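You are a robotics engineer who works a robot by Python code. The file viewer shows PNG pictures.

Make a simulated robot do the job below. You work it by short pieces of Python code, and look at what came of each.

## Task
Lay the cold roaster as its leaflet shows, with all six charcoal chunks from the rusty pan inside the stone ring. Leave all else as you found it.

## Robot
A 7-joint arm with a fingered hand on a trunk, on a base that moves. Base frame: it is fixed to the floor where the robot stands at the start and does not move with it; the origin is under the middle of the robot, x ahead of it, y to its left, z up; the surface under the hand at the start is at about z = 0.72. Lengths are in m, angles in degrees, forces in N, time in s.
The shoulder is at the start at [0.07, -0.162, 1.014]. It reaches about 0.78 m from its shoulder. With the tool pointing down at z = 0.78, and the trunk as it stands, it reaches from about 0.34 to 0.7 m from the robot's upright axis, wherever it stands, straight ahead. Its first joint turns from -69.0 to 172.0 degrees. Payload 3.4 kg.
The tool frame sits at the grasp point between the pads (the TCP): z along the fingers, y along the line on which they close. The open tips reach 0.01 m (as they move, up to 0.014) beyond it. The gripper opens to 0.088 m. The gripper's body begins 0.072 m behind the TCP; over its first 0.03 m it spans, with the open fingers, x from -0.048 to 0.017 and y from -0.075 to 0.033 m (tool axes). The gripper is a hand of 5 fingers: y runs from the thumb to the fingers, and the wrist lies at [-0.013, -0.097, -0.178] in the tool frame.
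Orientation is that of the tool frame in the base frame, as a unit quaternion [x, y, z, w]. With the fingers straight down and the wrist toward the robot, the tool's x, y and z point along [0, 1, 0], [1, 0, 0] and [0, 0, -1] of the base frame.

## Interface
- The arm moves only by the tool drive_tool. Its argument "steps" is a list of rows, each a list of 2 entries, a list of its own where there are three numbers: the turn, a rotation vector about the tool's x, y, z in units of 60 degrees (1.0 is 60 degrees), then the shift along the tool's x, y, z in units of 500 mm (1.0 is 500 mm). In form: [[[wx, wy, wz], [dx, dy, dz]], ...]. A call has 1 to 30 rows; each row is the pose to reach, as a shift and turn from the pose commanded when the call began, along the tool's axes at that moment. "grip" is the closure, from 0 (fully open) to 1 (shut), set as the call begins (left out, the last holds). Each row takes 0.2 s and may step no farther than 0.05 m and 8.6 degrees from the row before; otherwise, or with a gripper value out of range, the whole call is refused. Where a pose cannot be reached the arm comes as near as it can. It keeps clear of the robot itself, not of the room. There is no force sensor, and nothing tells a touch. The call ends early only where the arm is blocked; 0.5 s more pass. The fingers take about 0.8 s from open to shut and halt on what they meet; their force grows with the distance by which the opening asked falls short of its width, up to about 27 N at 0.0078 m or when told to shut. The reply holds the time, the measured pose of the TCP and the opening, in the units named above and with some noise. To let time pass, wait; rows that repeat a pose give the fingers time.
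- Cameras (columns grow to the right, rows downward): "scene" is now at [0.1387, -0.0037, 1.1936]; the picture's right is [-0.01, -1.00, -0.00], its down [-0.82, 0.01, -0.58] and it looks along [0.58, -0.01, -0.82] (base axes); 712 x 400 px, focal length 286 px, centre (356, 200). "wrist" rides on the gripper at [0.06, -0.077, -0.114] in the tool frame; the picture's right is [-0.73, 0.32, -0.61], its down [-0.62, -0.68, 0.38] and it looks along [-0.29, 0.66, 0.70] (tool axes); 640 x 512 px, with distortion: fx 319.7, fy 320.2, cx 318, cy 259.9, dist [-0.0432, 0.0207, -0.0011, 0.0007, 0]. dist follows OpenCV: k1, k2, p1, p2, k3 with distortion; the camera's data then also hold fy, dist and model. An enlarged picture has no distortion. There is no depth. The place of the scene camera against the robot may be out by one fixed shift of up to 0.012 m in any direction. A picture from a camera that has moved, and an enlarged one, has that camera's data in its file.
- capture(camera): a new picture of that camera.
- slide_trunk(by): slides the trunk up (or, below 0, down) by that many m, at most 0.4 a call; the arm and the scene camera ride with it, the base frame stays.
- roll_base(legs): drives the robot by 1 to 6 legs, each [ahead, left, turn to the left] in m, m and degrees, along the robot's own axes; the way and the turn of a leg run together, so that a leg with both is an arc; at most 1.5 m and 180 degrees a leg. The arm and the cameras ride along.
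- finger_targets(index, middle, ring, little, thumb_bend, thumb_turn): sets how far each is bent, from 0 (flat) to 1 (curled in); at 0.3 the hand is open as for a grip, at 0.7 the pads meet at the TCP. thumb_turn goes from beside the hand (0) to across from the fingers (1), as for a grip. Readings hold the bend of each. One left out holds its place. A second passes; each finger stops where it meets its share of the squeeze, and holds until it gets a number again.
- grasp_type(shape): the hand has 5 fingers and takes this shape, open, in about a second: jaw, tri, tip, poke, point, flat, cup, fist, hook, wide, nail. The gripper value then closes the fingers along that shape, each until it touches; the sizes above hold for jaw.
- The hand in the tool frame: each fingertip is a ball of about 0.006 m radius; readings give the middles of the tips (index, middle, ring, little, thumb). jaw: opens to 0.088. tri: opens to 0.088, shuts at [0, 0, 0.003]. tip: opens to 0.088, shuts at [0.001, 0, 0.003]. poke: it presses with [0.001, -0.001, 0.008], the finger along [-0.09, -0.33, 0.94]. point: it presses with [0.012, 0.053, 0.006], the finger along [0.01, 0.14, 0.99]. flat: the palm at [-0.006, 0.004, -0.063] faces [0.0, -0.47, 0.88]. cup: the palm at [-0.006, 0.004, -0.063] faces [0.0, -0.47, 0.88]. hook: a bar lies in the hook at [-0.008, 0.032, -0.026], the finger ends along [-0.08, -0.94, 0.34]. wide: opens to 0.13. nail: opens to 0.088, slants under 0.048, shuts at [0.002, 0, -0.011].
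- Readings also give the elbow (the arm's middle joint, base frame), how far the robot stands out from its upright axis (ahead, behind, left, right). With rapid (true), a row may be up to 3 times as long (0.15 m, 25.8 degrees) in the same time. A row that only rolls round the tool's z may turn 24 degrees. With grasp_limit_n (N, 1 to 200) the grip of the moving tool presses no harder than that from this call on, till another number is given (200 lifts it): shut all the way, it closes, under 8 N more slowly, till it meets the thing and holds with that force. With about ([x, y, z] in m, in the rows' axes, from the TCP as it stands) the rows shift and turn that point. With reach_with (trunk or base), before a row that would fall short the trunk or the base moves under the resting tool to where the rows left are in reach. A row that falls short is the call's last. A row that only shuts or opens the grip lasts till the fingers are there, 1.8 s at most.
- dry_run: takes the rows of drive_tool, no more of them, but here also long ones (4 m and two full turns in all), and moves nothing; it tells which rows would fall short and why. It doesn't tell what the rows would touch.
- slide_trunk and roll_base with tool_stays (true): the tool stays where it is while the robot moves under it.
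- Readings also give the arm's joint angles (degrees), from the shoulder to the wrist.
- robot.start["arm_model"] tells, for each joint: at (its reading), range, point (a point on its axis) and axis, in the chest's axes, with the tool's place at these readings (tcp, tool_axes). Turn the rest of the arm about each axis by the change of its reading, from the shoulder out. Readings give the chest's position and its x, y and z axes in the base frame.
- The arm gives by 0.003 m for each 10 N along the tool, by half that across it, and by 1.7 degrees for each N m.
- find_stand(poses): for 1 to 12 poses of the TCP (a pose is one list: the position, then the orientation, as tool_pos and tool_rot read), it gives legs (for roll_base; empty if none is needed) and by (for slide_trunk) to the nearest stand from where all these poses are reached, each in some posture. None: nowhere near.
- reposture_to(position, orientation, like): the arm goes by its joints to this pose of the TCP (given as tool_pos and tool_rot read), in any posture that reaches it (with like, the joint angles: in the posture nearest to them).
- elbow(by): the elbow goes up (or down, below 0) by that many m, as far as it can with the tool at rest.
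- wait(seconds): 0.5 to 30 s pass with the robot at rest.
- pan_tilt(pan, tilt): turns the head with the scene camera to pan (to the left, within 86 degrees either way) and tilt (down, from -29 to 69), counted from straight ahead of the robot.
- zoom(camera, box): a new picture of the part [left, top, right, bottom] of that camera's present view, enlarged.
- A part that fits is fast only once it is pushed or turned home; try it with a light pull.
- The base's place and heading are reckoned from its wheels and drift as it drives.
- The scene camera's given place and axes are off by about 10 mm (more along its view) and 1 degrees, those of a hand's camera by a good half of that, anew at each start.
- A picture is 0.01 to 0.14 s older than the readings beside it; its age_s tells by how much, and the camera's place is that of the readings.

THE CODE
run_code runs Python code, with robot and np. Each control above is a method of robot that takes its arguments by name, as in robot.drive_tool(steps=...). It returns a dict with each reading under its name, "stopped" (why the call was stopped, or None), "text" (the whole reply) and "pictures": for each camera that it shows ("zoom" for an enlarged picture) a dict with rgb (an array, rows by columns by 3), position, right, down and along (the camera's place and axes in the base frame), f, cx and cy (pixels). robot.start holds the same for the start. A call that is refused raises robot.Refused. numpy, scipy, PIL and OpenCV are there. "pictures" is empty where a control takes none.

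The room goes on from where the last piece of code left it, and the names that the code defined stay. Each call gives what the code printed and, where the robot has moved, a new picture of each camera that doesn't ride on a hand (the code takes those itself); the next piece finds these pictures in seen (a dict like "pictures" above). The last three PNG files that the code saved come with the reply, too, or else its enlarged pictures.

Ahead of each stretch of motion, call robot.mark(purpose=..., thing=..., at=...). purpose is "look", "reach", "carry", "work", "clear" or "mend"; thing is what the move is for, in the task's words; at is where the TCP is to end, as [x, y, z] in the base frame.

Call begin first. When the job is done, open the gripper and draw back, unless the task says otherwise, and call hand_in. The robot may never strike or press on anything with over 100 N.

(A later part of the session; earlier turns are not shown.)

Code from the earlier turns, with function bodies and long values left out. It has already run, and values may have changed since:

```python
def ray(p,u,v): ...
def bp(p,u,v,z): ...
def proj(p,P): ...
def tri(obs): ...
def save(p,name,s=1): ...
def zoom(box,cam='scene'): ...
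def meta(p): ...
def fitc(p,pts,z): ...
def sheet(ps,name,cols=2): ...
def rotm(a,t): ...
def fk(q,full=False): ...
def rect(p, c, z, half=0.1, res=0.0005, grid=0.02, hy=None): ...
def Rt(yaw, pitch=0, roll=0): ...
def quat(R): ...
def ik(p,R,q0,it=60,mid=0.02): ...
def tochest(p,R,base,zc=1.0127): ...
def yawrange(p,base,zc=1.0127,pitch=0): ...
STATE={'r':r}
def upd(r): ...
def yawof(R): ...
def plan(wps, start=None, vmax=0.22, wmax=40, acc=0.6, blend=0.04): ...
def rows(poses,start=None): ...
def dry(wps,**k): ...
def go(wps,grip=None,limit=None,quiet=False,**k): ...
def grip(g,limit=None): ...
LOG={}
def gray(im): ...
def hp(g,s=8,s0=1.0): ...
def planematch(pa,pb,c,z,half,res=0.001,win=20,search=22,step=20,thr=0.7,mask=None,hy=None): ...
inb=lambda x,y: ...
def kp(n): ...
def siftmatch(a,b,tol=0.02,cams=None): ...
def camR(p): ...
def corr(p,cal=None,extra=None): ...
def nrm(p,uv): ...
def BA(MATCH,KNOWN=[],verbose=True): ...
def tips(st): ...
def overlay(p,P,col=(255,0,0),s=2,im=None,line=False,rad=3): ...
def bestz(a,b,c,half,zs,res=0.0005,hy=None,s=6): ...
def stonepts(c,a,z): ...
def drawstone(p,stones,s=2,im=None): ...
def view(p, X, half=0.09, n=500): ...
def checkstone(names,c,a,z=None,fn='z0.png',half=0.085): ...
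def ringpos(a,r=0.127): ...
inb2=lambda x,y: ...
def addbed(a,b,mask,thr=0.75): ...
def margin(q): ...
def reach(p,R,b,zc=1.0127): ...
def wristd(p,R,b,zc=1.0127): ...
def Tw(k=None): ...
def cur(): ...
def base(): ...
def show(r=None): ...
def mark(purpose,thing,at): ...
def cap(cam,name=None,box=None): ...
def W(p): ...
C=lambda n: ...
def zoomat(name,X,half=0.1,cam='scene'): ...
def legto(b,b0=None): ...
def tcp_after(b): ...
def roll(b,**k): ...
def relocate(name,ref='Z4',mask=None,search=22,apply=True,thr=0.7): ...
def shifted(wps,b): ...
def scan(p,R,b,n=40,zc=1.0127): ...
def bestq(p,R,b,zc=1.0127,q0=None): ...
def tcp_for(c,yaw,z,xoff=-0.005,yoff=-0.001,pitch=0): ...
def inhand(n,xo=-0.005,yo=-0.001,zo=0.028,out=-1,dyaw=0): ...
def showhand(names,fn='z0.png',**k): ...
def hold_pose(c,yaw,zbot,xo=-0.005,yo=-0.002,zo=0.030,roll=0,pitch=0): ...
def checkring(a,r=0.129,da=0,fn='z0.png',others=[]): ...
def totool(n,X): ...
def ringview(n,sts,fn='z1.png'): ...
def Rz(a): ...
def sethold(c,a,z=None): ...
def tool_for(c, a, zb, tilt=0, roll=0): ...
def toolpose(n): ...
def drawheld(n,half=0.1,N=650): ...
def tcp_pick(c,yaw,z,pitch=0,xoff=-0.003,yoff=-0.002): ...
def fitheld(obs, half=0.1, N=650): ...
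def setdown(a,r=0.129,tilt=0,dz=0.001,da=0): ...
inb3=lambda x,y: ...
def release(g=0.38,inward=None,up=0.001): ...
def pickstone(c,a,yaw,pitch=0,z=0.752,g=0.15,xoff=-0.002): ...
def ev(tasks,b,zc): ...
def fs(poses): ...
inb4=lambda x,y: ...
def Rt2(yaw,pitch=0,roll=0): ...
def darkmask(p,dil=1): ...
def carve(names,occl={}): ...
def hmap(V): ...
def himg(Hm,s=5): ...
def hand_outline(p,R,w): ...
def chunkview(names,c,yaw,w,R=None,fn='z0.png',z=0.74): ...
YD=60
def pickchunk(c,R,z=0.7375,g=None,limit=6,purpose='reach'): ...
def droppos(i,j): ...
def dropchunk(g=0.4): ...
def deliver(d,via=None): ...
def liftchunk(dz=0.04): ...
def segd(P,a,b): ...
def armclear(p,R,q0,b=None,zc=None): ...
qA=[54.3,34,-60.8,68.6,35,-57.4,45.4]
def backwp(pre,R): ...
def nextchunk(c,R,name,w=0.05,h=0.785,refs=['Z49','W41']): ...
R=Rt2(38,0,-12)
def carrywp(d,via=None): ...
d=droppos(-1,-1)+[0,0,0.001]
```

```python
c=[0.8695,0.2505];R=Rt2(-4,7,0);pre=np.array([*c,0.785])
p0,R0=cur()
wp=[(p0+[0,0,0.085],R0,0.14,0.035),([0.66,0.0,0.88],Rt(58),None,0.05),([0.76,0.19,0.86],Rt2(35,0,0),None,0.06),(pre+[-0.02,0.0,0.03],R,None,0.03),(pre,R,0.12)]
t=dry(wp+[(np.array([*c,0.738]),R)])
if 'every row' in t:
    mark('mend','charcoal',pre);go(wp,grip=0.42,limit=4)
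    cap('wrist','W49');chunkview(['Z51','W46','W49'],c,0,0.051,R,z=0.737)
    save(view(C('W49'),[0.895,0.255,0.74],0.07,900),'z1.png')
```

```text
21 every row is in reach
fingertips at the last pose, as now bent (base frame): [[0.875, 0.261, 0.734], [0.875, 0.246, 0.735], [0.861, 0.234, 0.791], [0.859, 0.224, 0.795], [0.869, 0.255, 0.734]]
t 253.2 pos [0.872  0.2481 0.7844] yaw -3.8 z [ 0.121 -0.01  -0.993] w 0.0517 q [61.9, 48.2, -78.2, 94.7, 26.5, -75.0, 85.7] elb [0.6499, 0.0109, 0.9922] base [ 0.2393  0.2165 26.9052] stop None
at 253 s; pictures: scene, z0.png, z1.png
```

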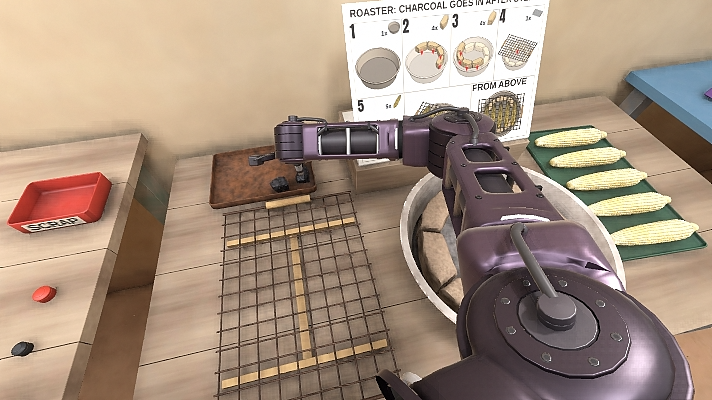

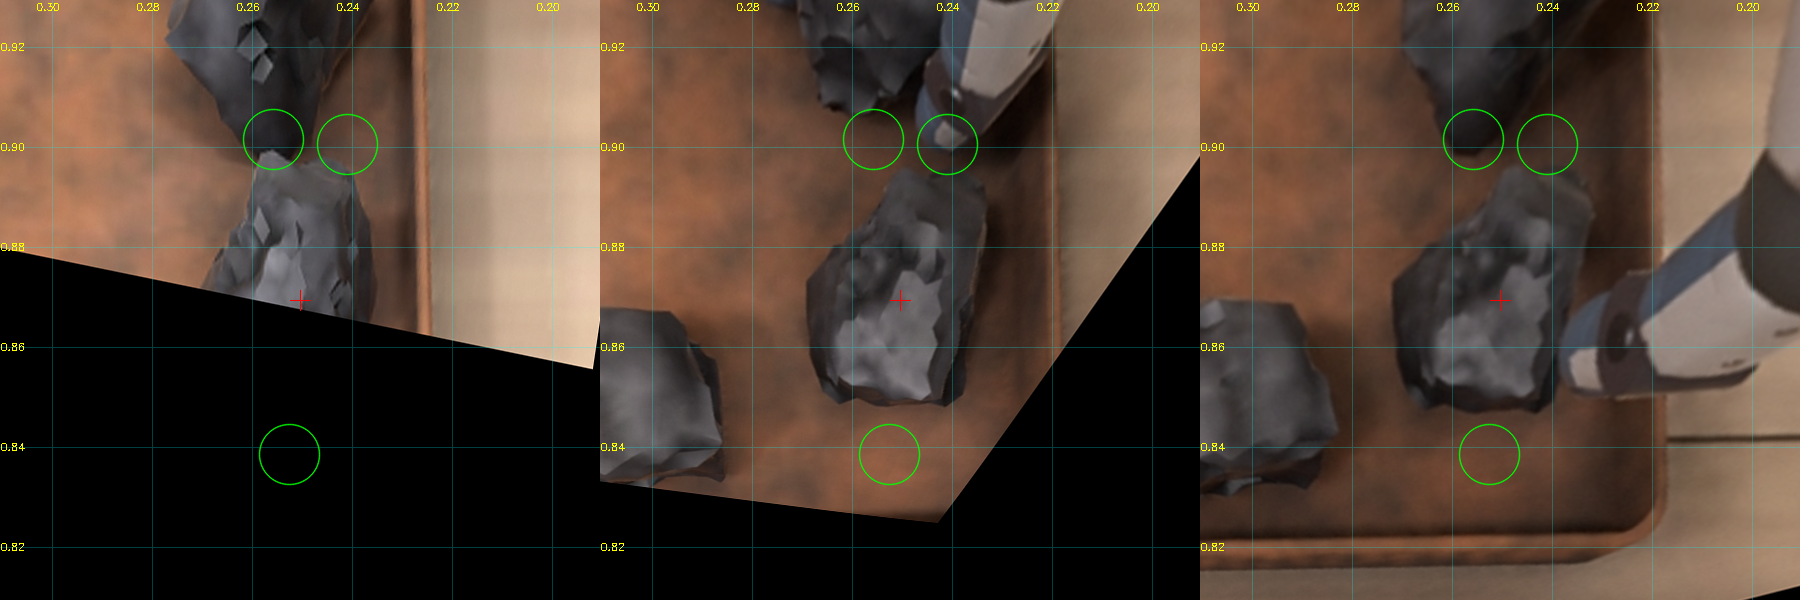

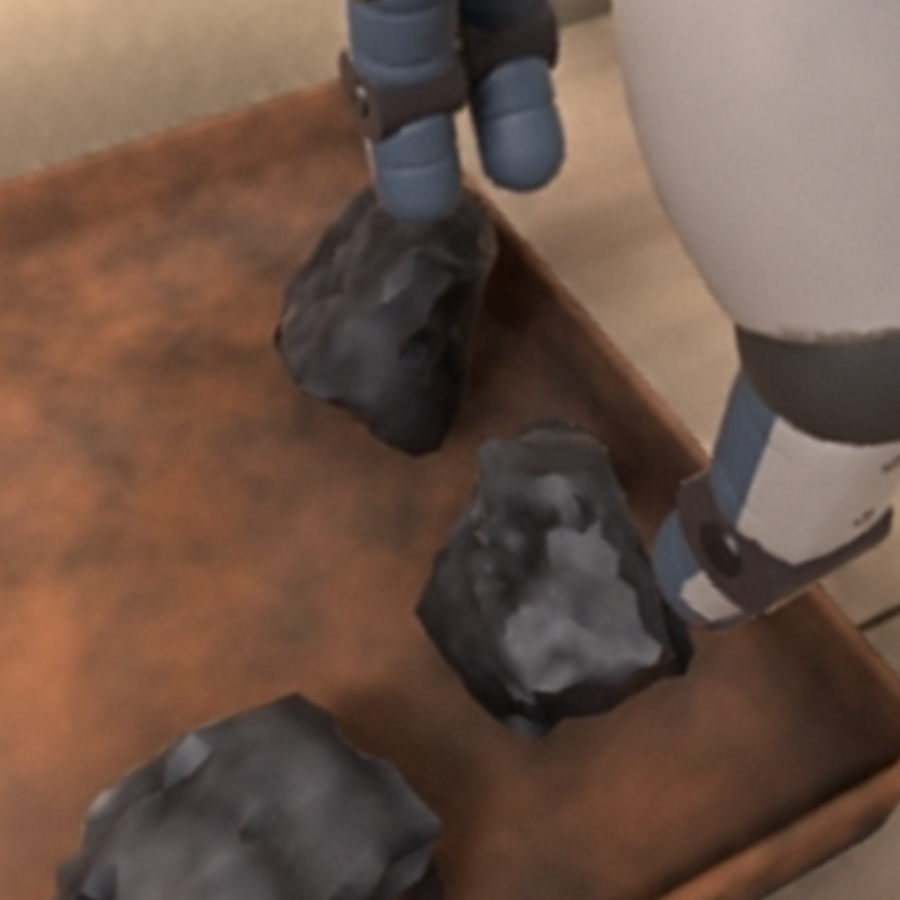

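```python
R=Rt2(-7,7,0)
pickchunk([0.8705,0.2495],R,z=0.738,limit=4,g=0.46)
cap('wrist','W50')
d=droppos(-1,-1);mark('carry','charcoal',d)
liftchunk(0.04)
cap('wrist','W51')
p0,R0=cur();go([(p0+[-0.012,0.002,0.025],Rt2(0,5,0),0.06)]);print(STATE['r']['fingertips'])
cap('wrist','W52');sheet([LOG['W50'],LOG['W51'],LOG['W52']],'z0.png',3)
```

```text
t 254.7 pos [0.8697 0.2515 0.737 ] yaw -7.0 z [ 0.122 -0.012 -0.992] w 0.0469 q [57.0, 44.3, -78.6, 88.7, 21.3, -73.0, 90.6] elb [0.6464, 0.0254, 0.9696] base [ 0.2393  0.2165 26.9052] stop None
t 255.8 pos [0.8699 0.2511 0.737 ] yaw -7.0 z [ 0.122 -0.012 -0.992] w 0.0382 q [57.0, 44.4, -78.6, 88.8, 21.3, -73.0, 90.6] elb [0.6464, 0.0254, 0.9696] base [ 0.2394  0.2165 26.9052] stop None
[[0.0069, 0.0189, 0.0045], [-0.0071, 0.0284, 0.0029], [-0.0212, -0.0062, -0.0473], [-0.0299, -0.007, -0.0518], [-0.0002, -0.0284, 0.0016]] [0.57, 0.5, 0.95, 0.96, 0.5, 1.0]
t 257.8 pos [0.8684 0.2506 0.7761] yaw -7.0 z [ 0.125 -0.015 -0.992] w 0.0379 q [61.6, 46.7, -78.8, 94.3, 25.2, -77.8, 89.4] elb [0.6535, 0.0191, 0.9875] base [ 0.2393  0.2165 26.9052] stop None
[[0.007, 0.0199, 0.0032], [-0.0079, 0.0267, 0.0028], [-0.0214, -0.0048, -0.0519], [-0.031, -0.0062, -0.0564], [-0.0007, -0.028, 0.0029]]
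t 258.9 pos [0.8565 0.2518 0.8026] yaw -0.2 z [ 0.083  0.01  -0.996] w 0.0379 q [63.7, 50.5, -77.3, 99.7, 30.9, -75.9, 82.3] elb [0.6496, -0.001, 1.0044] base [ 0.2393  0.2165 26.9052] stop None
[[0.007, 0.0199, 0.0032], [-0.0079, 0.0267, 0.0028], [-0.0214, -0.0048, -0.0519], [-0.031, -0.0062, -0.0564], [-0.0007, -0.028, 0.0029]]
at 259 s; pictures: scene, z0.png
```

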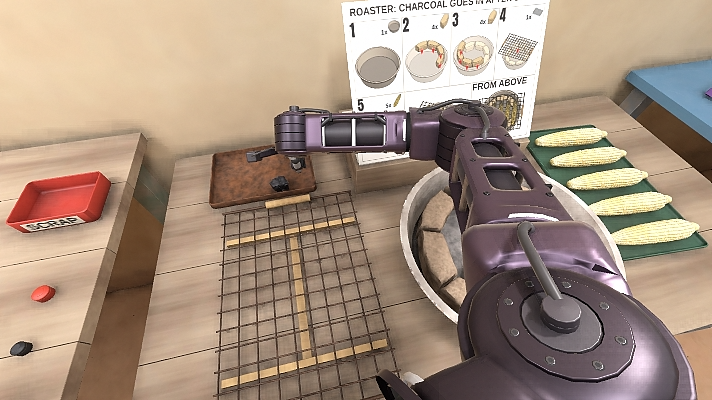

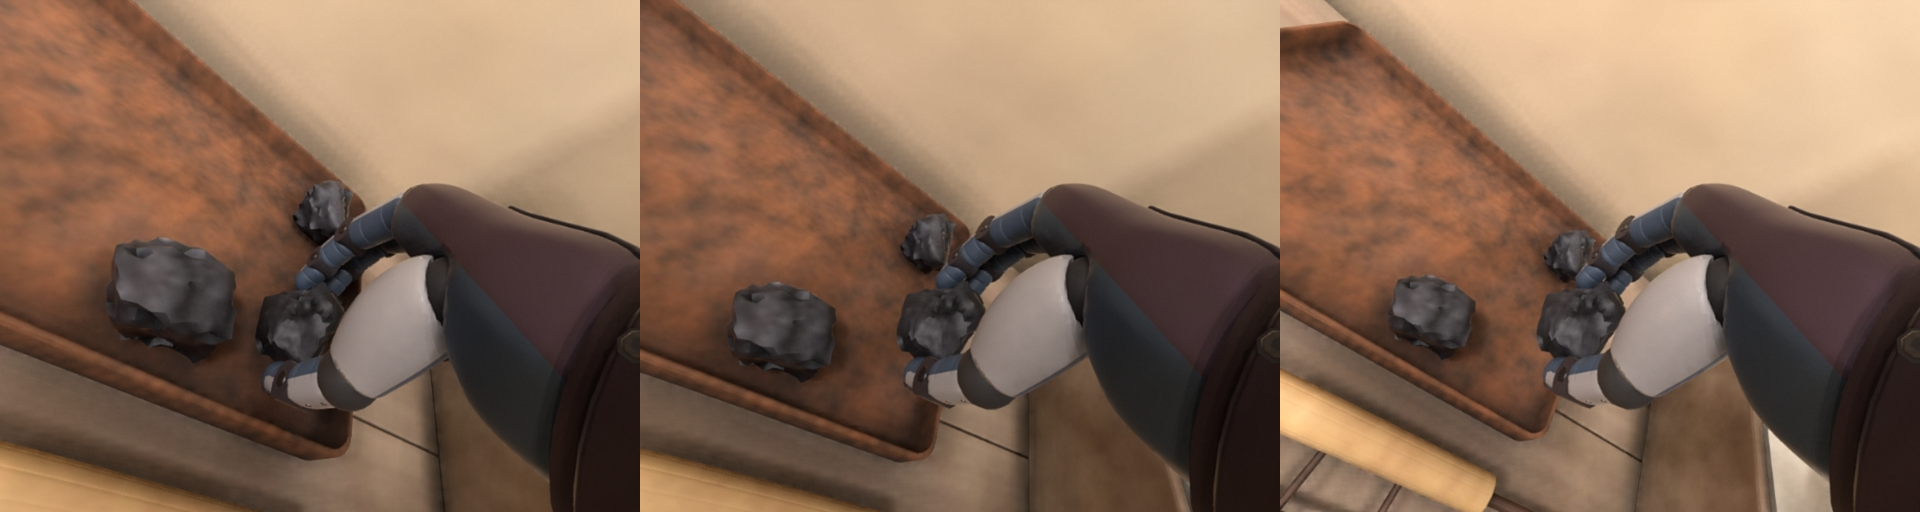

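```python
def carrywp(d,via=None):
    return [([0.74,0.19,0.87],Rt2(45,0,-3),None,0.06),([0.65,0.0,0.88],Rt(58),None,0.05),(np.r_[d[:2],0.865],Rt(YD),None,0.04),(d,Rt(YD),0.09)]
def backwp(pre,R):
    p0,R0=cur()
    return [(p0+[0,0,0.085],R0,0.14,0.035),([0.66,0.0,0.88],Rt(58),None,0.05),([0.74,0.2,0.865],Rt2(58,0,-5),None,0.06),(pre+[-0.025,0.0,0.035],R,None,0.03),(pre,R,0.12)]
if deliver(d):
    cap('wrist','W53')
    c=[0.847,0.307];R=Rt2(93,0,-10);nextchunk(c,R,'W54',w=0.055,refs=['Z50','W49'])
    save(LOG['W53'],'z2.png')
```

```text
21 every row is in reach
fingertips at the last pose, as now bent (base frame): [[0.604, -0.125, 0.776], [0.62, -0.126, 0.776], [0.616, -0.16, 0.831], [0.624, -0.166, 0.835], [0.586, -0.17, 0.776]]
t 264.2 pos [ 0.5978 -0.1508  0.7772] yaw 59.8 z [-0.005 -0.009 -1.   ] w 0.0377 q [90.5, 129.6, -118.4, 99.8, 126.2, -51.3, -85.0] elb [0.3355, -0.2005, 1.0806] base [ 0.2393  0.2165 26.9052] stop None
[[0.007, 0.0191, 0.0035], [-0.0079, 0.0267, 0.0028], [-0.0214, -0.0048, -0.0519], [-0.0303, -0.0062, -0.0567], [-0.0007, -0.028, 0.0029]]
21 every row is in reach
fingertips at the last pose, as now bent (base frame): [[0.839, 0.332, 0.738], [0.852, 0.341, 0.741], [0.858, 0.309, 0.797], [0.867, 0.309, 0.804], [0.849, 0.286, 0.74]]
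t 265.6 pos [ 0.598  -0.1506  0.7772] yaw 59.8 z [-0.004 -0.007 -1.   ] w 0.056 q [90.6, 129.5, -118.4, 99.8, 126.2, -51.3, -84.9] elb [0.3355, -0.2005, 1.0806] base [ 0.2393  0.2165 26.9052] stop None
[[0.0071, 0.0333, 0.0033], [-0.0071, 0.0341, 0.0031], [-0.0213, -0.0059, -0.0457], [-0.0313, -0.007, -0.0549], [0.0001, -0.034, 0.0032]] [0.45, 0.45, 0.95, 0.99, 0.44, 1.0]
t 269.9 pos [0.8445 0.3095 0.7873] yaw 93.4 z [ 0.175  0.009 -0.985] w 0.0561 q [66.6, 46.7, -76.5, 75.7, 95.8, -48.9, -50.7] elb [0.6647, 0.02, 1.011] base [ 0.2393  0.2165 26.9052] stop None
at 270 s; pictures: scene, z0.png, z1.png, z2.png
```

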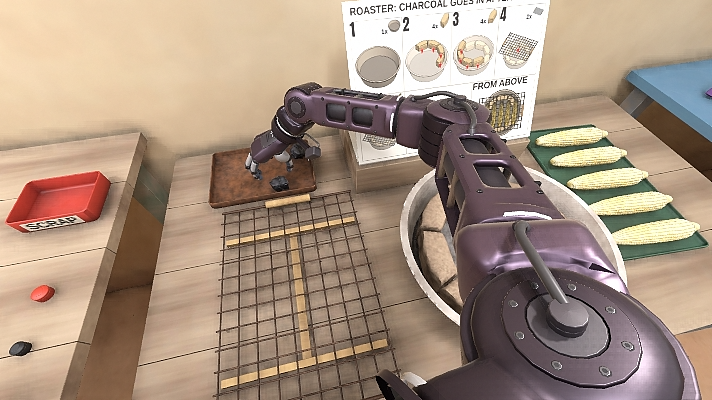

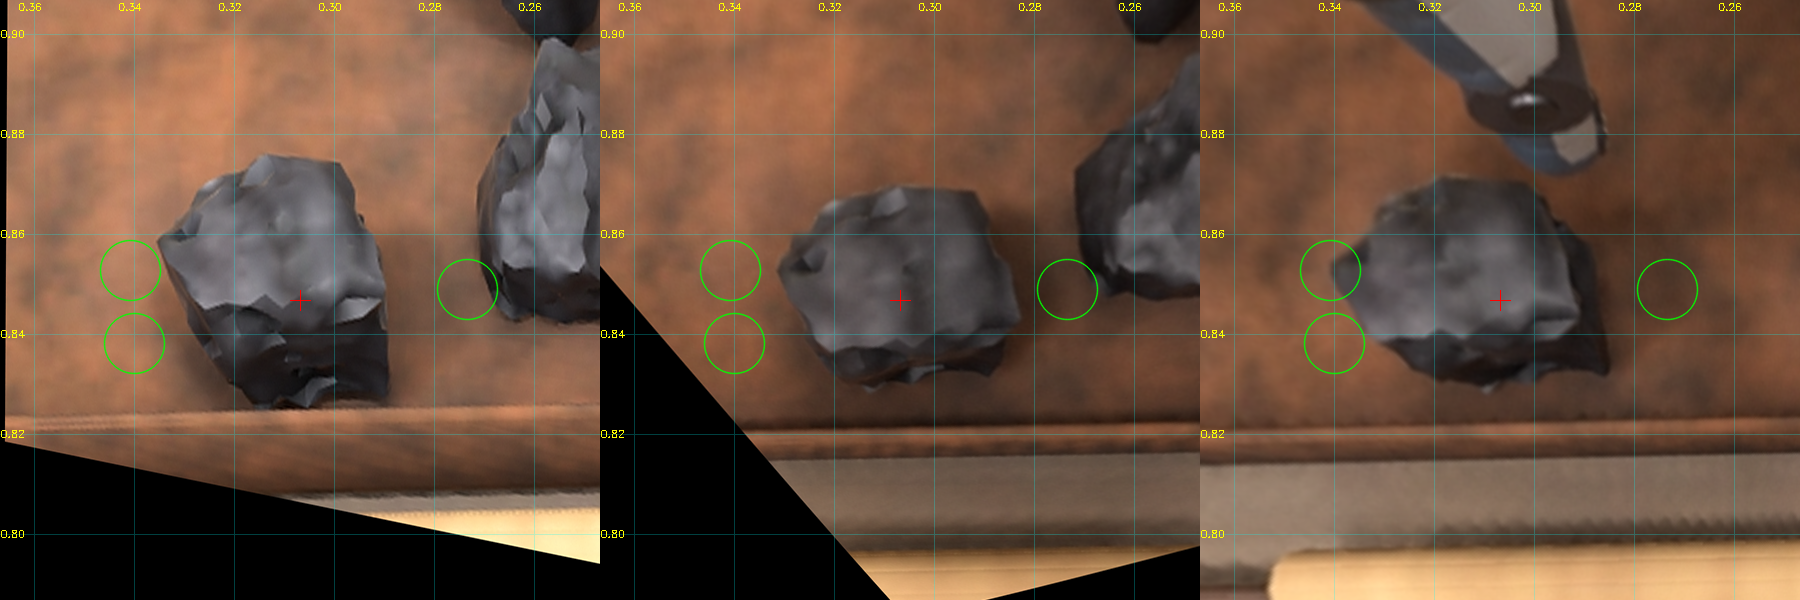

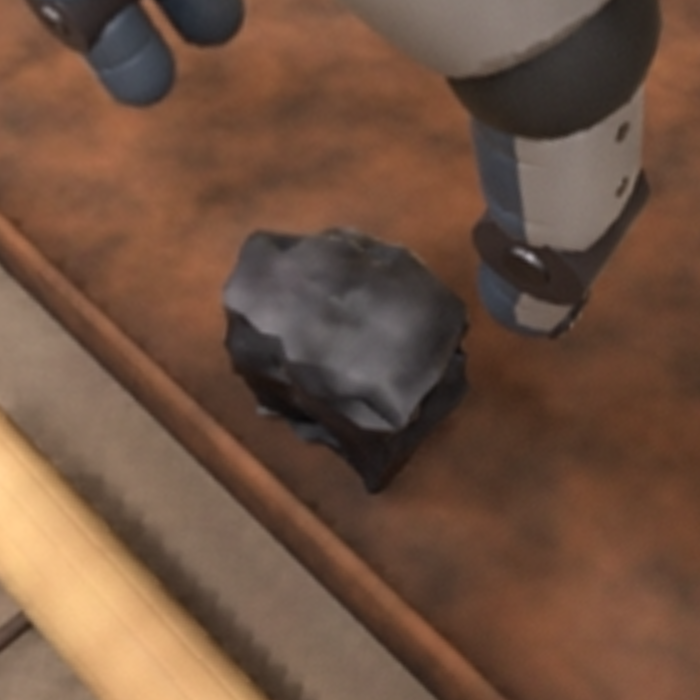

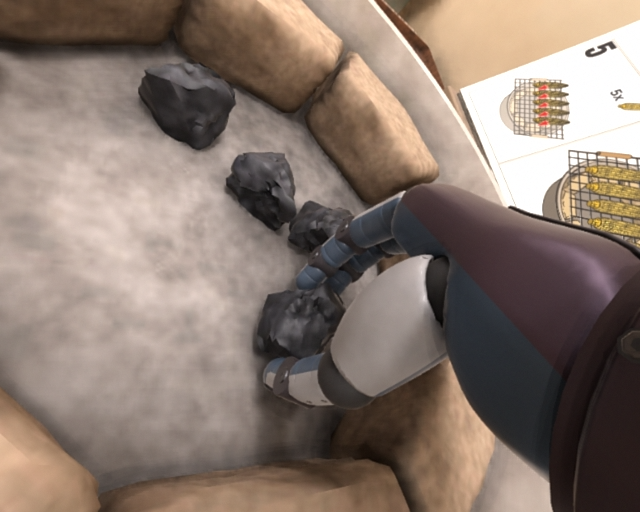

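```python
R=Rt2(91,0,-10)
pickchunk([0.848,0.3085],R,z=0.740,limit=4,g=0.33)
cap('wrist','W55')
d=droppos(0,-1)+[0,0,0.001];mark('carry','charcoal',d)
liftchunk(0.04)
cap('wrist','W56')
p0,R0=cur();go([(p0+[-0.008,0.0,0.025],Rt2(86,0,-10),0.06)]);print(STATE['r']['fingertips'])
cap('wrist','W57');sheet([LOG['W55'],LOG['W56'],LOG['W57']],'z0.png',3)
```

```text
t 272.0 pos [0.8481 0.3067 0.7422] yaw 91.2 z [ 0.173  0.002 -0.985] w 0.0601 q [61.7, 44.2, -76.1, 70.7, 95.1, -44.4, -53.1] elb [0.657, 0.0322, 0.9859] base [ 0.2393  0.2165 26.9052] stop None
t 273.4 pos [0.8481 0.3067 0.7421] yaw 91.2 z [ 0.173  0.002 -0.985] w 0.0387 q [61.7, 44.2, -76.1, 70.7, 95.1, -44.5, -53.1] elb [0.657, 0.0322, 0.9859] base [ 0.2393  0.2165 26.9052] stop None
[[0.007, 0.0209, 0.0043], [-0.0067, 0.0243, 0.0033], [-0.0213, -0.0059, -0.0457], [-0.0294, -0.0067, -0.0521], [0.0, -0.0298, 0.0036]] [0.56, 0.53, 0.95, 0.96, 0.49, 1.0]
t 275.2 pos [0.848  0.3071 0.7804] yaw 91.2 z [ 0.173  0.002 -0.985] w 0.037 q [66.0, 46.8, -77.0, 75.3, 94.9, -47.4, -48.8] elb [0.6622, 0.0182, 1.0044] base [ 0.2393  0.2165 26.9052] stop None
[[0.007, 0.0209, 0.0043], [-0.0067, 0.0243, 0.0033], [-0.0211, -0.0051, -0.0514], [-0.0305, -0.0065, -0.0571], [0.0, -0.0288, 0.003]]
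t 276.2 pos [0.8396 0.3064 0.8043] yaw 85.7 z [ 0.177 -0.005 -0.984] w 0.037 q [68.2, 49.9, -77.9, 83.2, 88.3, -46.4, -35.0] elb [0.6597, 0.0067, 1.0176] base [ 0.2393  0.2165 26.9052] stop None
[[0.007, 0.0209, 0.0043], [-0.0067, 0.0243, 0.0033], [-0.0211, -0.0051, -0.0514], [-0.0305, -0.0065, -0.0571], [0.0, -0.0288, 0.003]]
at 276 s; pictures: scene, z0.png
```

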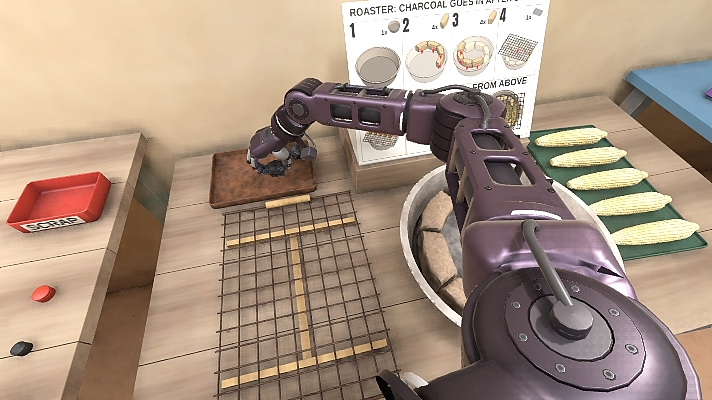

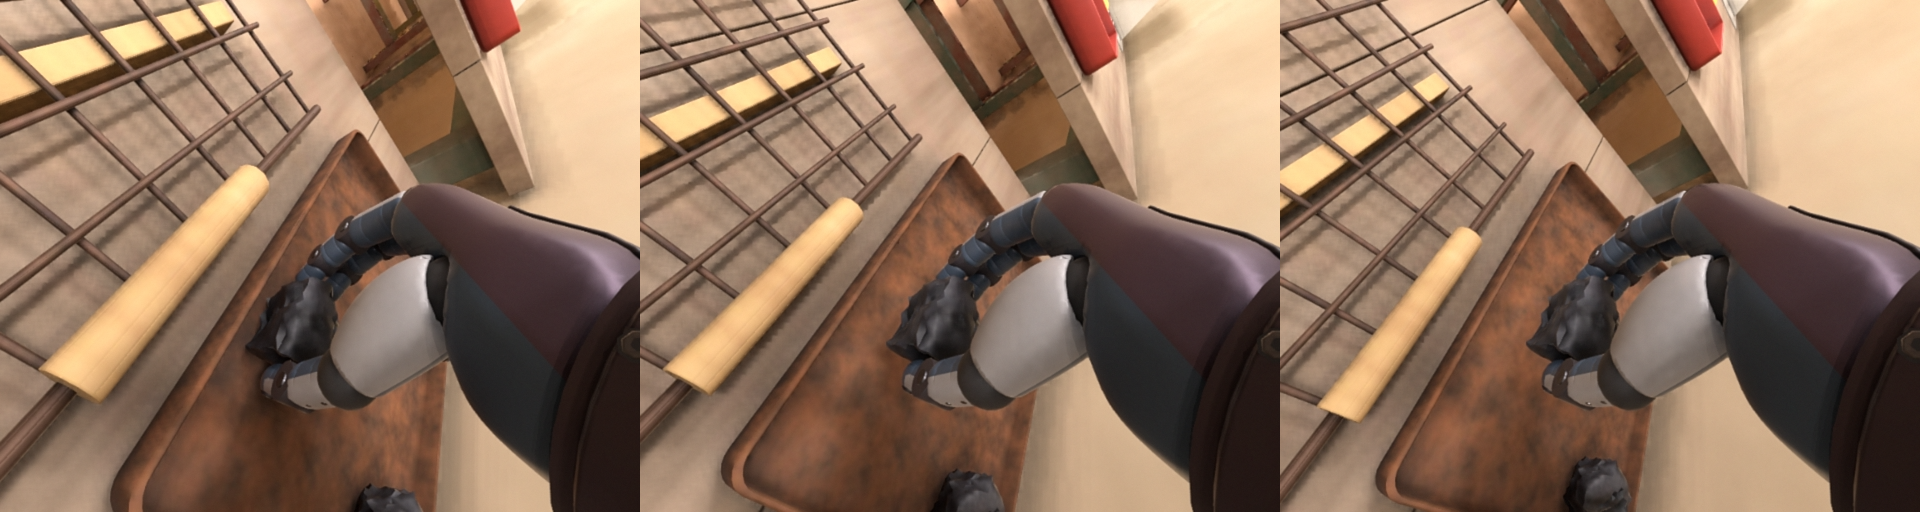

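```python
def carrywp(d,via=None):
    return [([0.74,0.2,0.87],Rt2(62,0,-5),None,0.06),([0.65,0.0,0.88],Rt(58),None,0.05),(np.r_[d[:2],0.865],Rt(YD),None,0.04),(d,Rt(YD),0.09)]
d=droppos(0,-1)+[0,0,0.003]
ok=deliver(d)
cap('wrist','W58');zoomat('Z52',[0.92,0.255,0.74],0.05)
save(LOG['W58'],'z0.png')
sheet([view(C(n),[0.928,0.254,0.742],0.04,500) for n in ['Z52','W49','W50','W51','W52','W57']],'z1.png',3)
sheet([rect(C(n),[0.93,0.255],0.737,0.05,0.0002,0.02,0.04) for n in ['Z52','W50','W51','W52']],'z2.png',4)
```

```text
19 every row is in reach
fingertips at the last pose, as now bent (base frame): [[0.559, -0.099, 0.78], [0.573, -0.103, 0.781], [0.571, -0.135, 0.836], [0.579, -0.141, 0.841], [0.54, -0.146, 0.781]]
t 281.1 pos [ 0.5539 -0.1254  0.7856] yaw 59.7 z [-0.001 -0.004 -1.   ] w 0.036 q [89.2, 138.9, -117.2, 111.7, 120.5, -50.3, -80.9] elb [0.285, -0.191, 1.0865] base [ 0.2393  0.2165 26.9052] stop None
[[0.0073, 0.02, 0.0039], [-0.0067, 0.0243, 0.0033], [-0.021, -0.0043, -0.0531], [-0.0305, -0.0065, -0.0571], [0.0, -0.0288, 0.003]]
at 281 s; pictures: scene, z0.png, z1.png, z2.png
```

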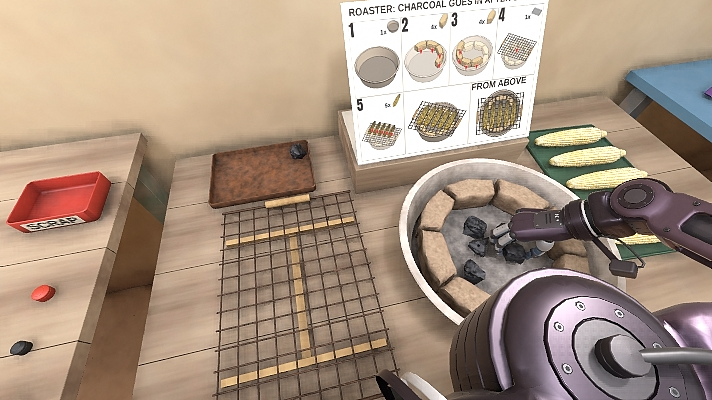

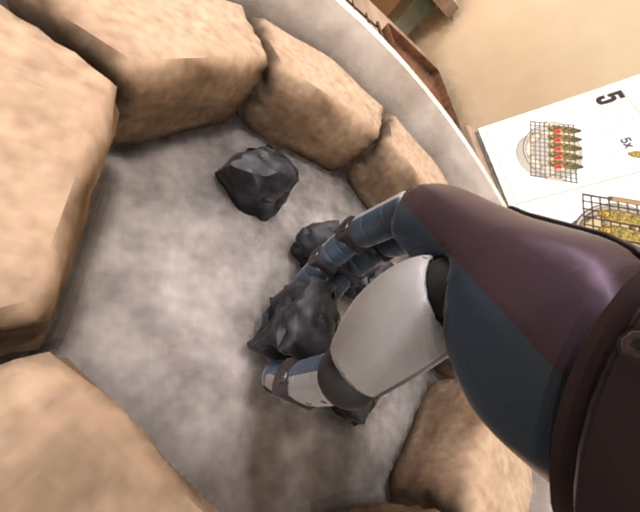

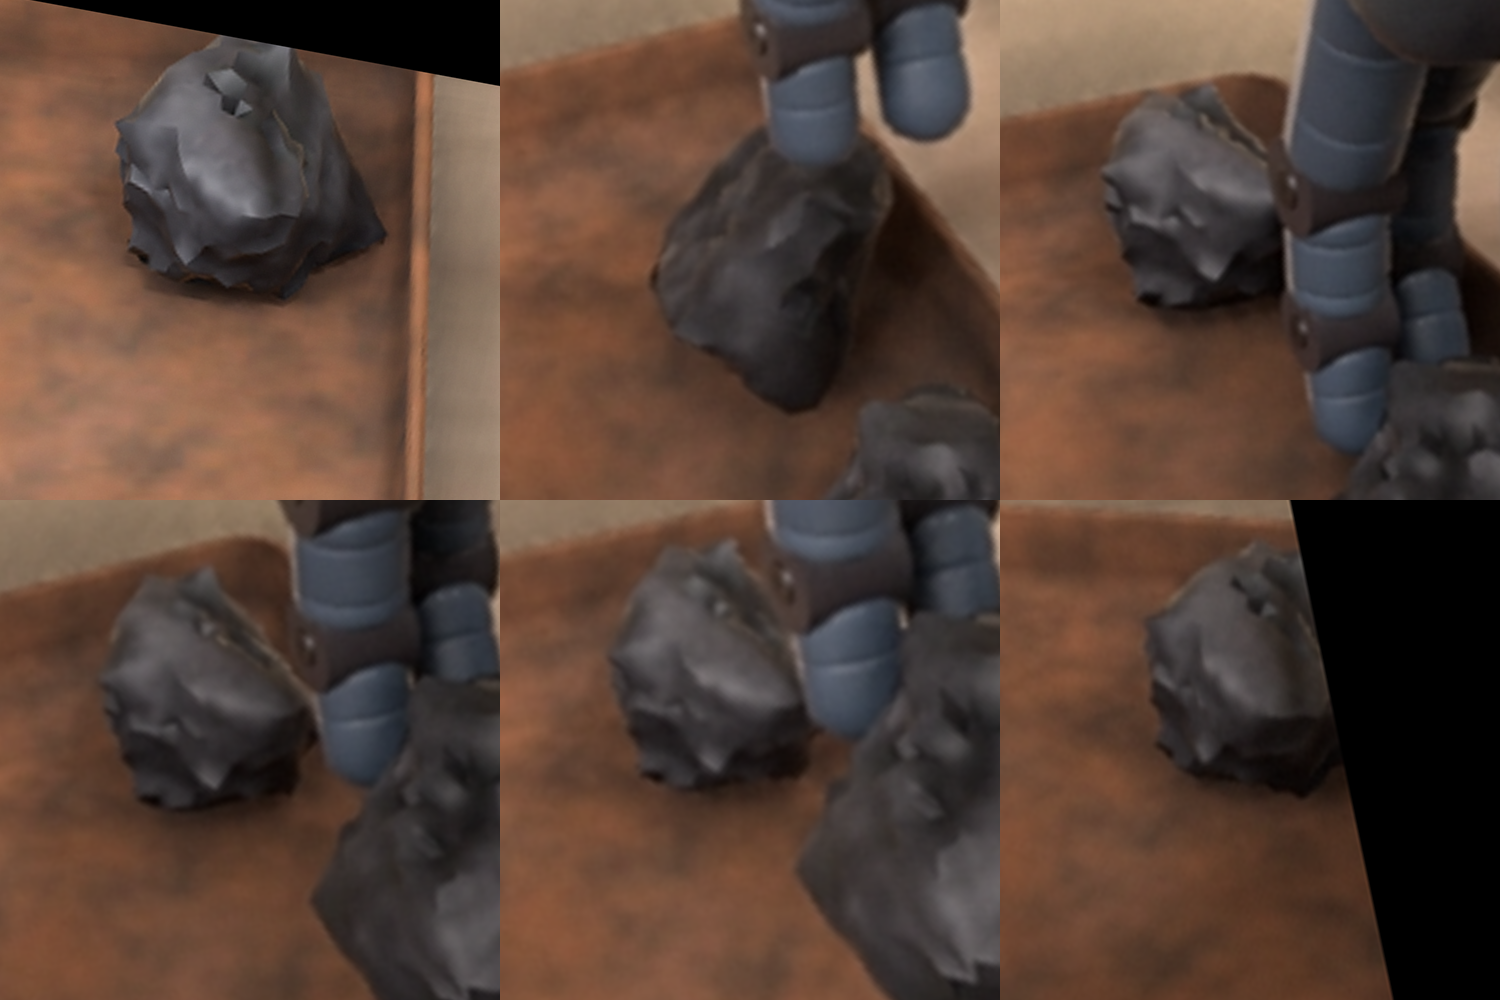

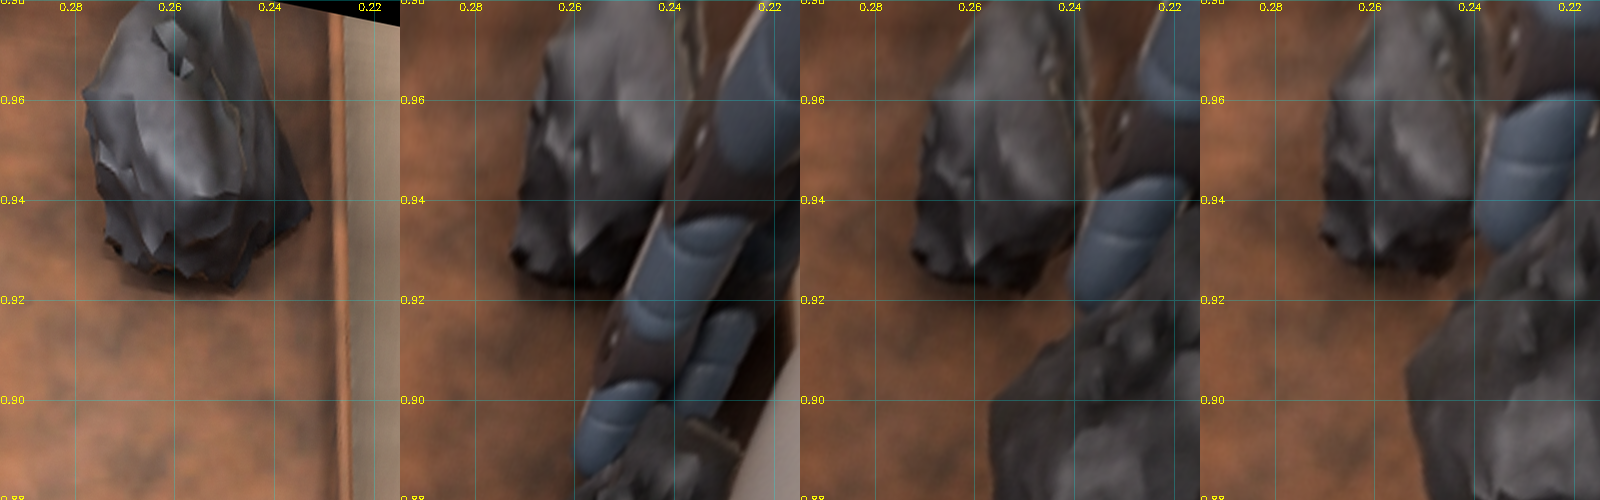

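```python
zoomat('Z53',[0.95,0.255,0.745],0.06)
p0,R0=cur();mark('carry','charcoal',p0-[0,0,0.006]);go([(p0-[0,0,0.006],R0,0.04)])
c=[0.947,0.255];R=Rt2(35,0,-13)
print([armclear(np.array([*c,z]),R,qA) for z in (0.738,0.8)])
def backwp(pre,R):
    p0,R0=cur()
    return [(p0+[0,0,0.085],R0,0.14,0.035),([0.66,0.0,0.88],Rt(58),None,0.05),([0.74,0.2,0.865],Rt2(48,0,-5),None,0.06),(pre+[-0.04,0.005,0.035],R,None,0.03),(pre,R,0.12)]
nextchunk(c,R,'W59',w=0.05,h=0.80,refs=['Z53','W57'])
```

```text
t 281.6 pos [ 0.552  -0.1238  0.7805] yaw 59.9 z [-0.001 -0.002 -1.   ] w 0.036 q [89.9, 138.8, -118.4, 111.3, 120.3, -49.9, -81.5] elb [0.2857, -0.1907, 1.0827] base [ 0.2393  0.2165 26.9052] stop None
[(np.float64(0.0001), array([0.653, 0.059, 0.968]), array([0.852, 0.222, 0.914]), np.float64(0.081), np.float64(0.099)), (np.float64(0.0), array([0.66 , 0.044, 0.992]), array([0.852, 0.222, 0.976]), np.float64(0.097), np.float64(0.104))]
21 every row is in reach
fingertips at the last pose, as now bent (base frame): [[0.962, 0.275, 0.729], [0.973, 0.267, 0.733], [0.95, 0.25, 0.791], [0.954, 0.242, 0.797], [0.925, 0.242, 0.731]]
t 282.8 pos [ 0.5518 -0.1239  0.7807] yaw 59.9 z [-0.001 -0.004 -1.   ] w 0.0518 q [89.8, 138.8, -118.4, 111.3, 120.2, -49.9, -81.4] elb [0.2857, -0.1907, 1.0827] base [ 0.2393  0.2165 26.9052] stop None
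[[0.007, 0.0307, 0.0052], [-0.0069, 0.0313, 0.0028], [-0.0208, -0.0052, -0.0491], [-0.0316, -0.0062, -0.0543], [0.0001, -0.032, 0.0024]] [0.47, 0.47, 0.97, 0.97, 0.46, 1.0]
t 287.7 pos [0.9469 0.2548 0.7962] yaw 35.1 z [ 0.127 -0.183 -0.975] w 0.0518 q [70.1, 43.0, -78.7, 67.7, 51.8, -50.9, 22.3] elb [0.6698, 0.044, 1.016] base [ 0.2393  0.2165 26.9052] stop None
at 288 s; pictures: scene, z0.png, z1.png
```

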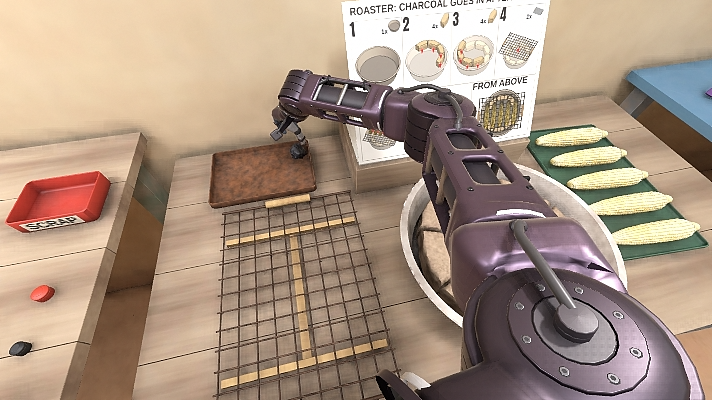

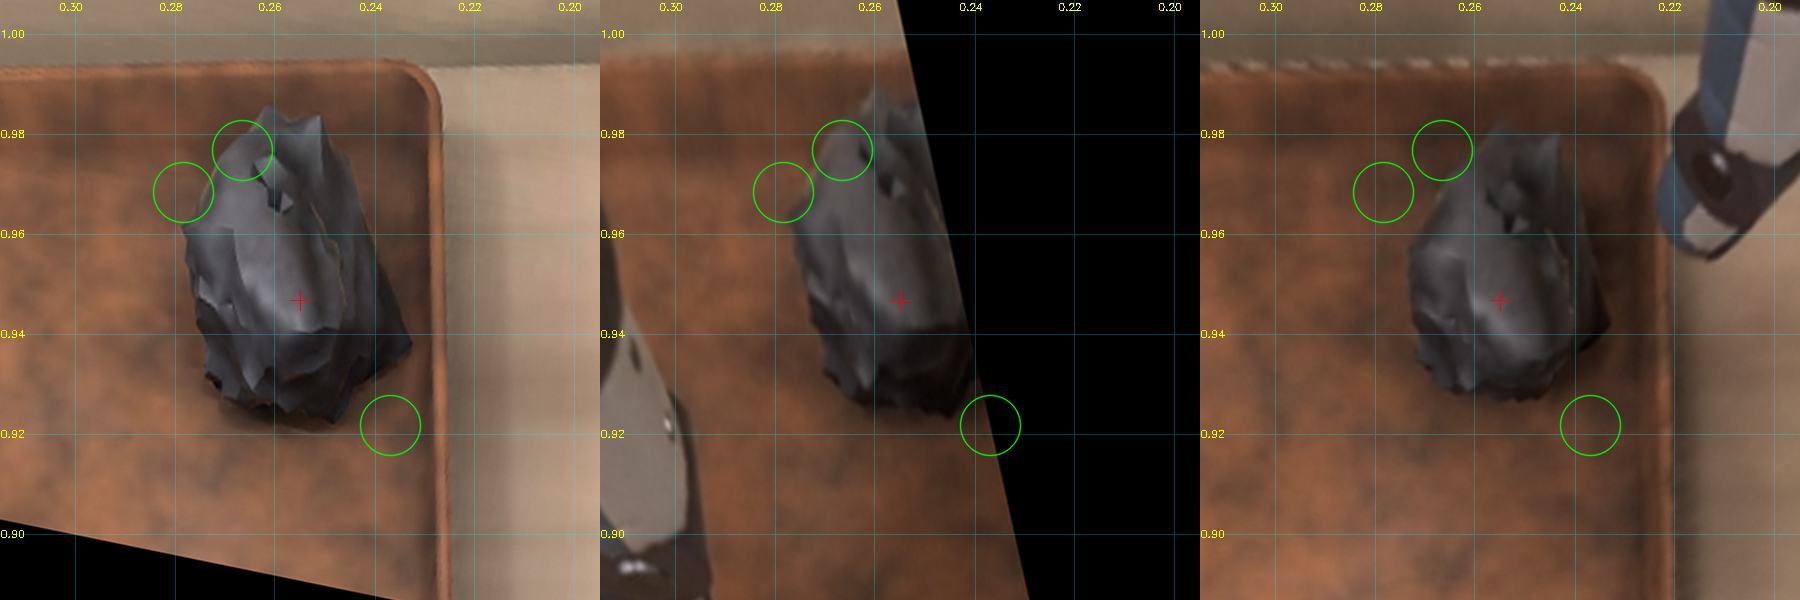

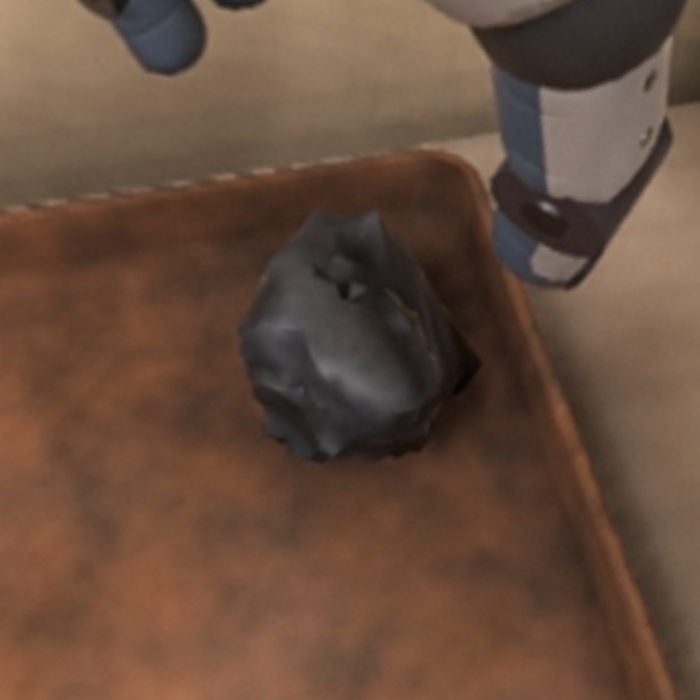

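```python
R=Rt2(42,0,-15);c=[0.9455,0.2555]
print([armclear(np.array([*c,z]),R,STATE['r']['joint angles']) for z in (0.738,0.77)])
t=dry([(np.array([*c,0.765]),R),(np.array([*c,0.739]),R)])
pickchunk(c,R,z=0.7395,limit=4,g=0.5,purpose='mend')
cap('wrist','W60')
d=droppos(1,-1)+[0,0,0.001];mark('carry','charcoal',d)
liftchunk(0.035)
cap('wrist','W61')
sheet([LOG['W60'],LOG['W61']],'z0.png',2)
```

```text
[(np.float64(0.0003), array([0.661, 0.051, 0.989]), array([0.851, 0.216, 0.913]), np.float64(0.077), np.float64(0.092)), (np.float64(0.0001), array([0.664, 0.041, 1.004]), array([0.851, 0.216, 0.945]), np.float64(0.085), np.float64(0.095))]
3 every row is in reach
fingertips at the last pose, as now bent (base frame): [[0.967, 0.285, 0.734], [0.976, 0.275, 0.739], [0.949, 0.25, 0.79], [0.953, 0.244, 0.798], [0.925, 0.238, 0.737]]
t 289.2 pos [0.9466 0.2557 0.7401] yaw 42.0 z [ 0.17  -0.193 -0.966] w 0.0442 q [65.7, 40.3, -81.8, 61.2, 52.6, -40.5, 15.3] elb [0.6654, 0.0538, 0.991] base [ 0.2393  0.2165 26.9052] stop None
t 290.4 pos [0.9466 0.2555 0.7401] yaw 42.0 z [ 0.172 -0.194 -0.966] w 0.0272 q [65.6, 40.4, -81.8, 61.2, 52.5, -40.5, 15.3] elb [0.6654, 0.0538, 0.991] base [ 0.2393  0.2165 26.9052] stop None
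[[0.0072, 0.0187, 0.0027], [-0.007, 0.0215, 0.003], [-0.0209, -0.0058, -0.0481], [-0.0314, -0.0062, -0.0543], [0.0004, -0.0228, 0.0038]] [0.58, 0.57, 0.96, 0.98, 0.56, 1.0]
t 292.3 pos [0.9452 0.2546 0.774 ] yaw 41.8 z [ 0.172 -0.192 -0.966] w 0.0271 q [68.4, 43.2, -80.7, 66.7, 53.2, -45.3, 15.6] elb [0.6666, 0.0419, 1.0082] base [ 0.2393  0.2165 26.9052] stop None
[[0.007, 0.0184, 0.0041], [-0.0071, 0.0206, 0.0027], [-0.0211, -0.0045, -0.0521], [-0.0308, -0.0057, -0.057], [0.0004, -0.0228, 0.0038]]
at 292 s; pictures: scene, z0.png
```

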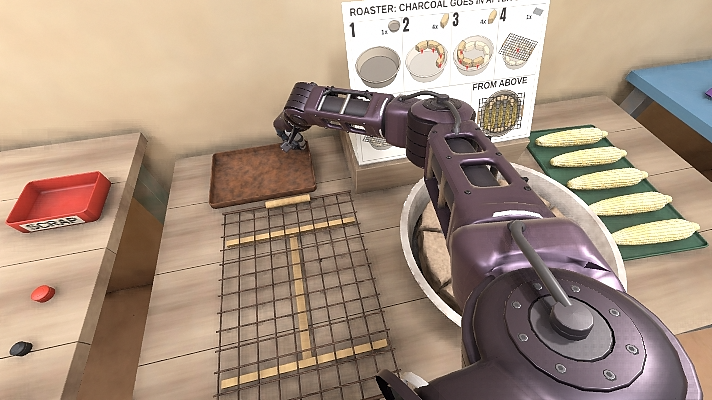

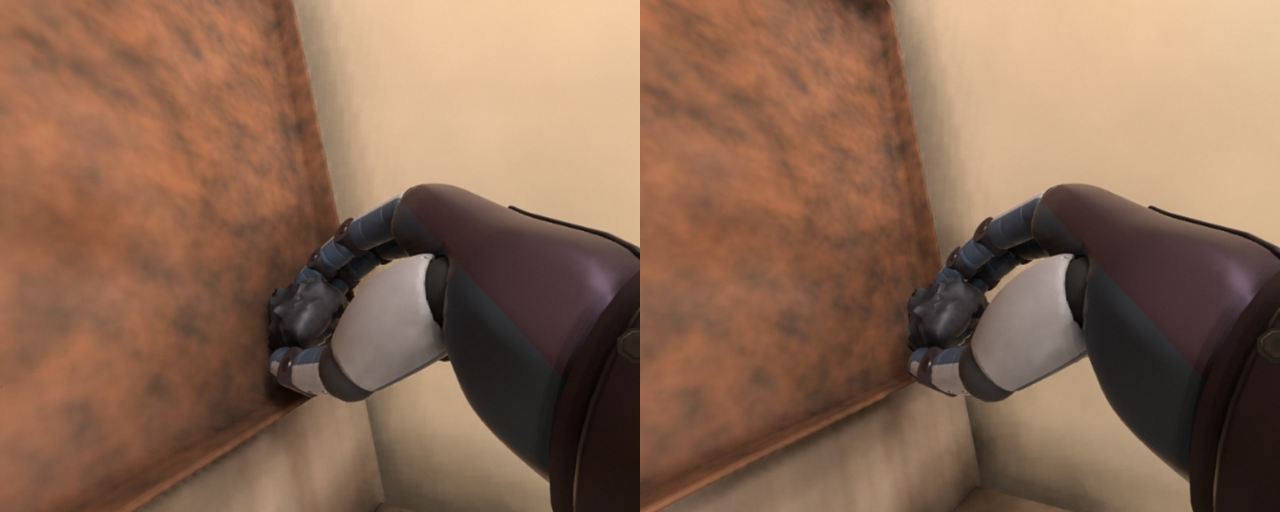

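```python
def carrywp(d,via=None):
    p0,R0=cur()
    return [(np.r_[p0[:2]+[-0.045,0.003],0.825],R0,0.15,0.03),([0.73,0.2,0.875],Rt2(50,0,-5),None,0.06),([0.65,0.0,0.88],Rt(58),None,0.05),(np.r_[d[:2],0.865],Rt(YD),None,0.04),(d,Rt(YD),0.09)]
d=droppos(1,-1)+[0,0,0.001]
ok=deliver(d)
cap('wrist','W62');save(LOG['W62'],'z0.png')
cap('scene','S54');zoomat('Z54',[0.6,0.29,0.74],0.22)
sheet([rect(C(n),[0.59,0.29],0.742,0.25,0.0006,0.04,0.2) for n in ['S54','ZL','S26']],'z1.png',3)
save(LOG['Z54'],'z2.png',2)
```

```text
22 every row is in reach
fingertips at the last pose, as now bent (base frame): [[0.515, -0.078, 0.775], [0.529, -0.084, 0.776], [0.528, -0.112, 0.831], [0.536, -0.117, 0.836], [0.501, -0.117, 0.776]]
t 297.4 pos [ 0.5083 -0.1032  0.7778] yaw 60.0 z [ 0.001 -0.002 -1.   ] w 0.029 q [78.6, 141.7, -121.9, 119.7, 126.9, -38.9, -89.6] elb [0.2736, -0.182, 1.1239] base [ 0.2393  0.2165 26.9052] stop None
[[0.007, 0.0184, 0.0041], [-0.0071, 0.0206, 0.0027], [-0.0211, -0.0045, -0.0521], [-0.0308, -0.0057, -0.057], [0.0006, -0.0232, 0.0021]]
at 297 s; pictures: scene, z0.png, z2.png
```

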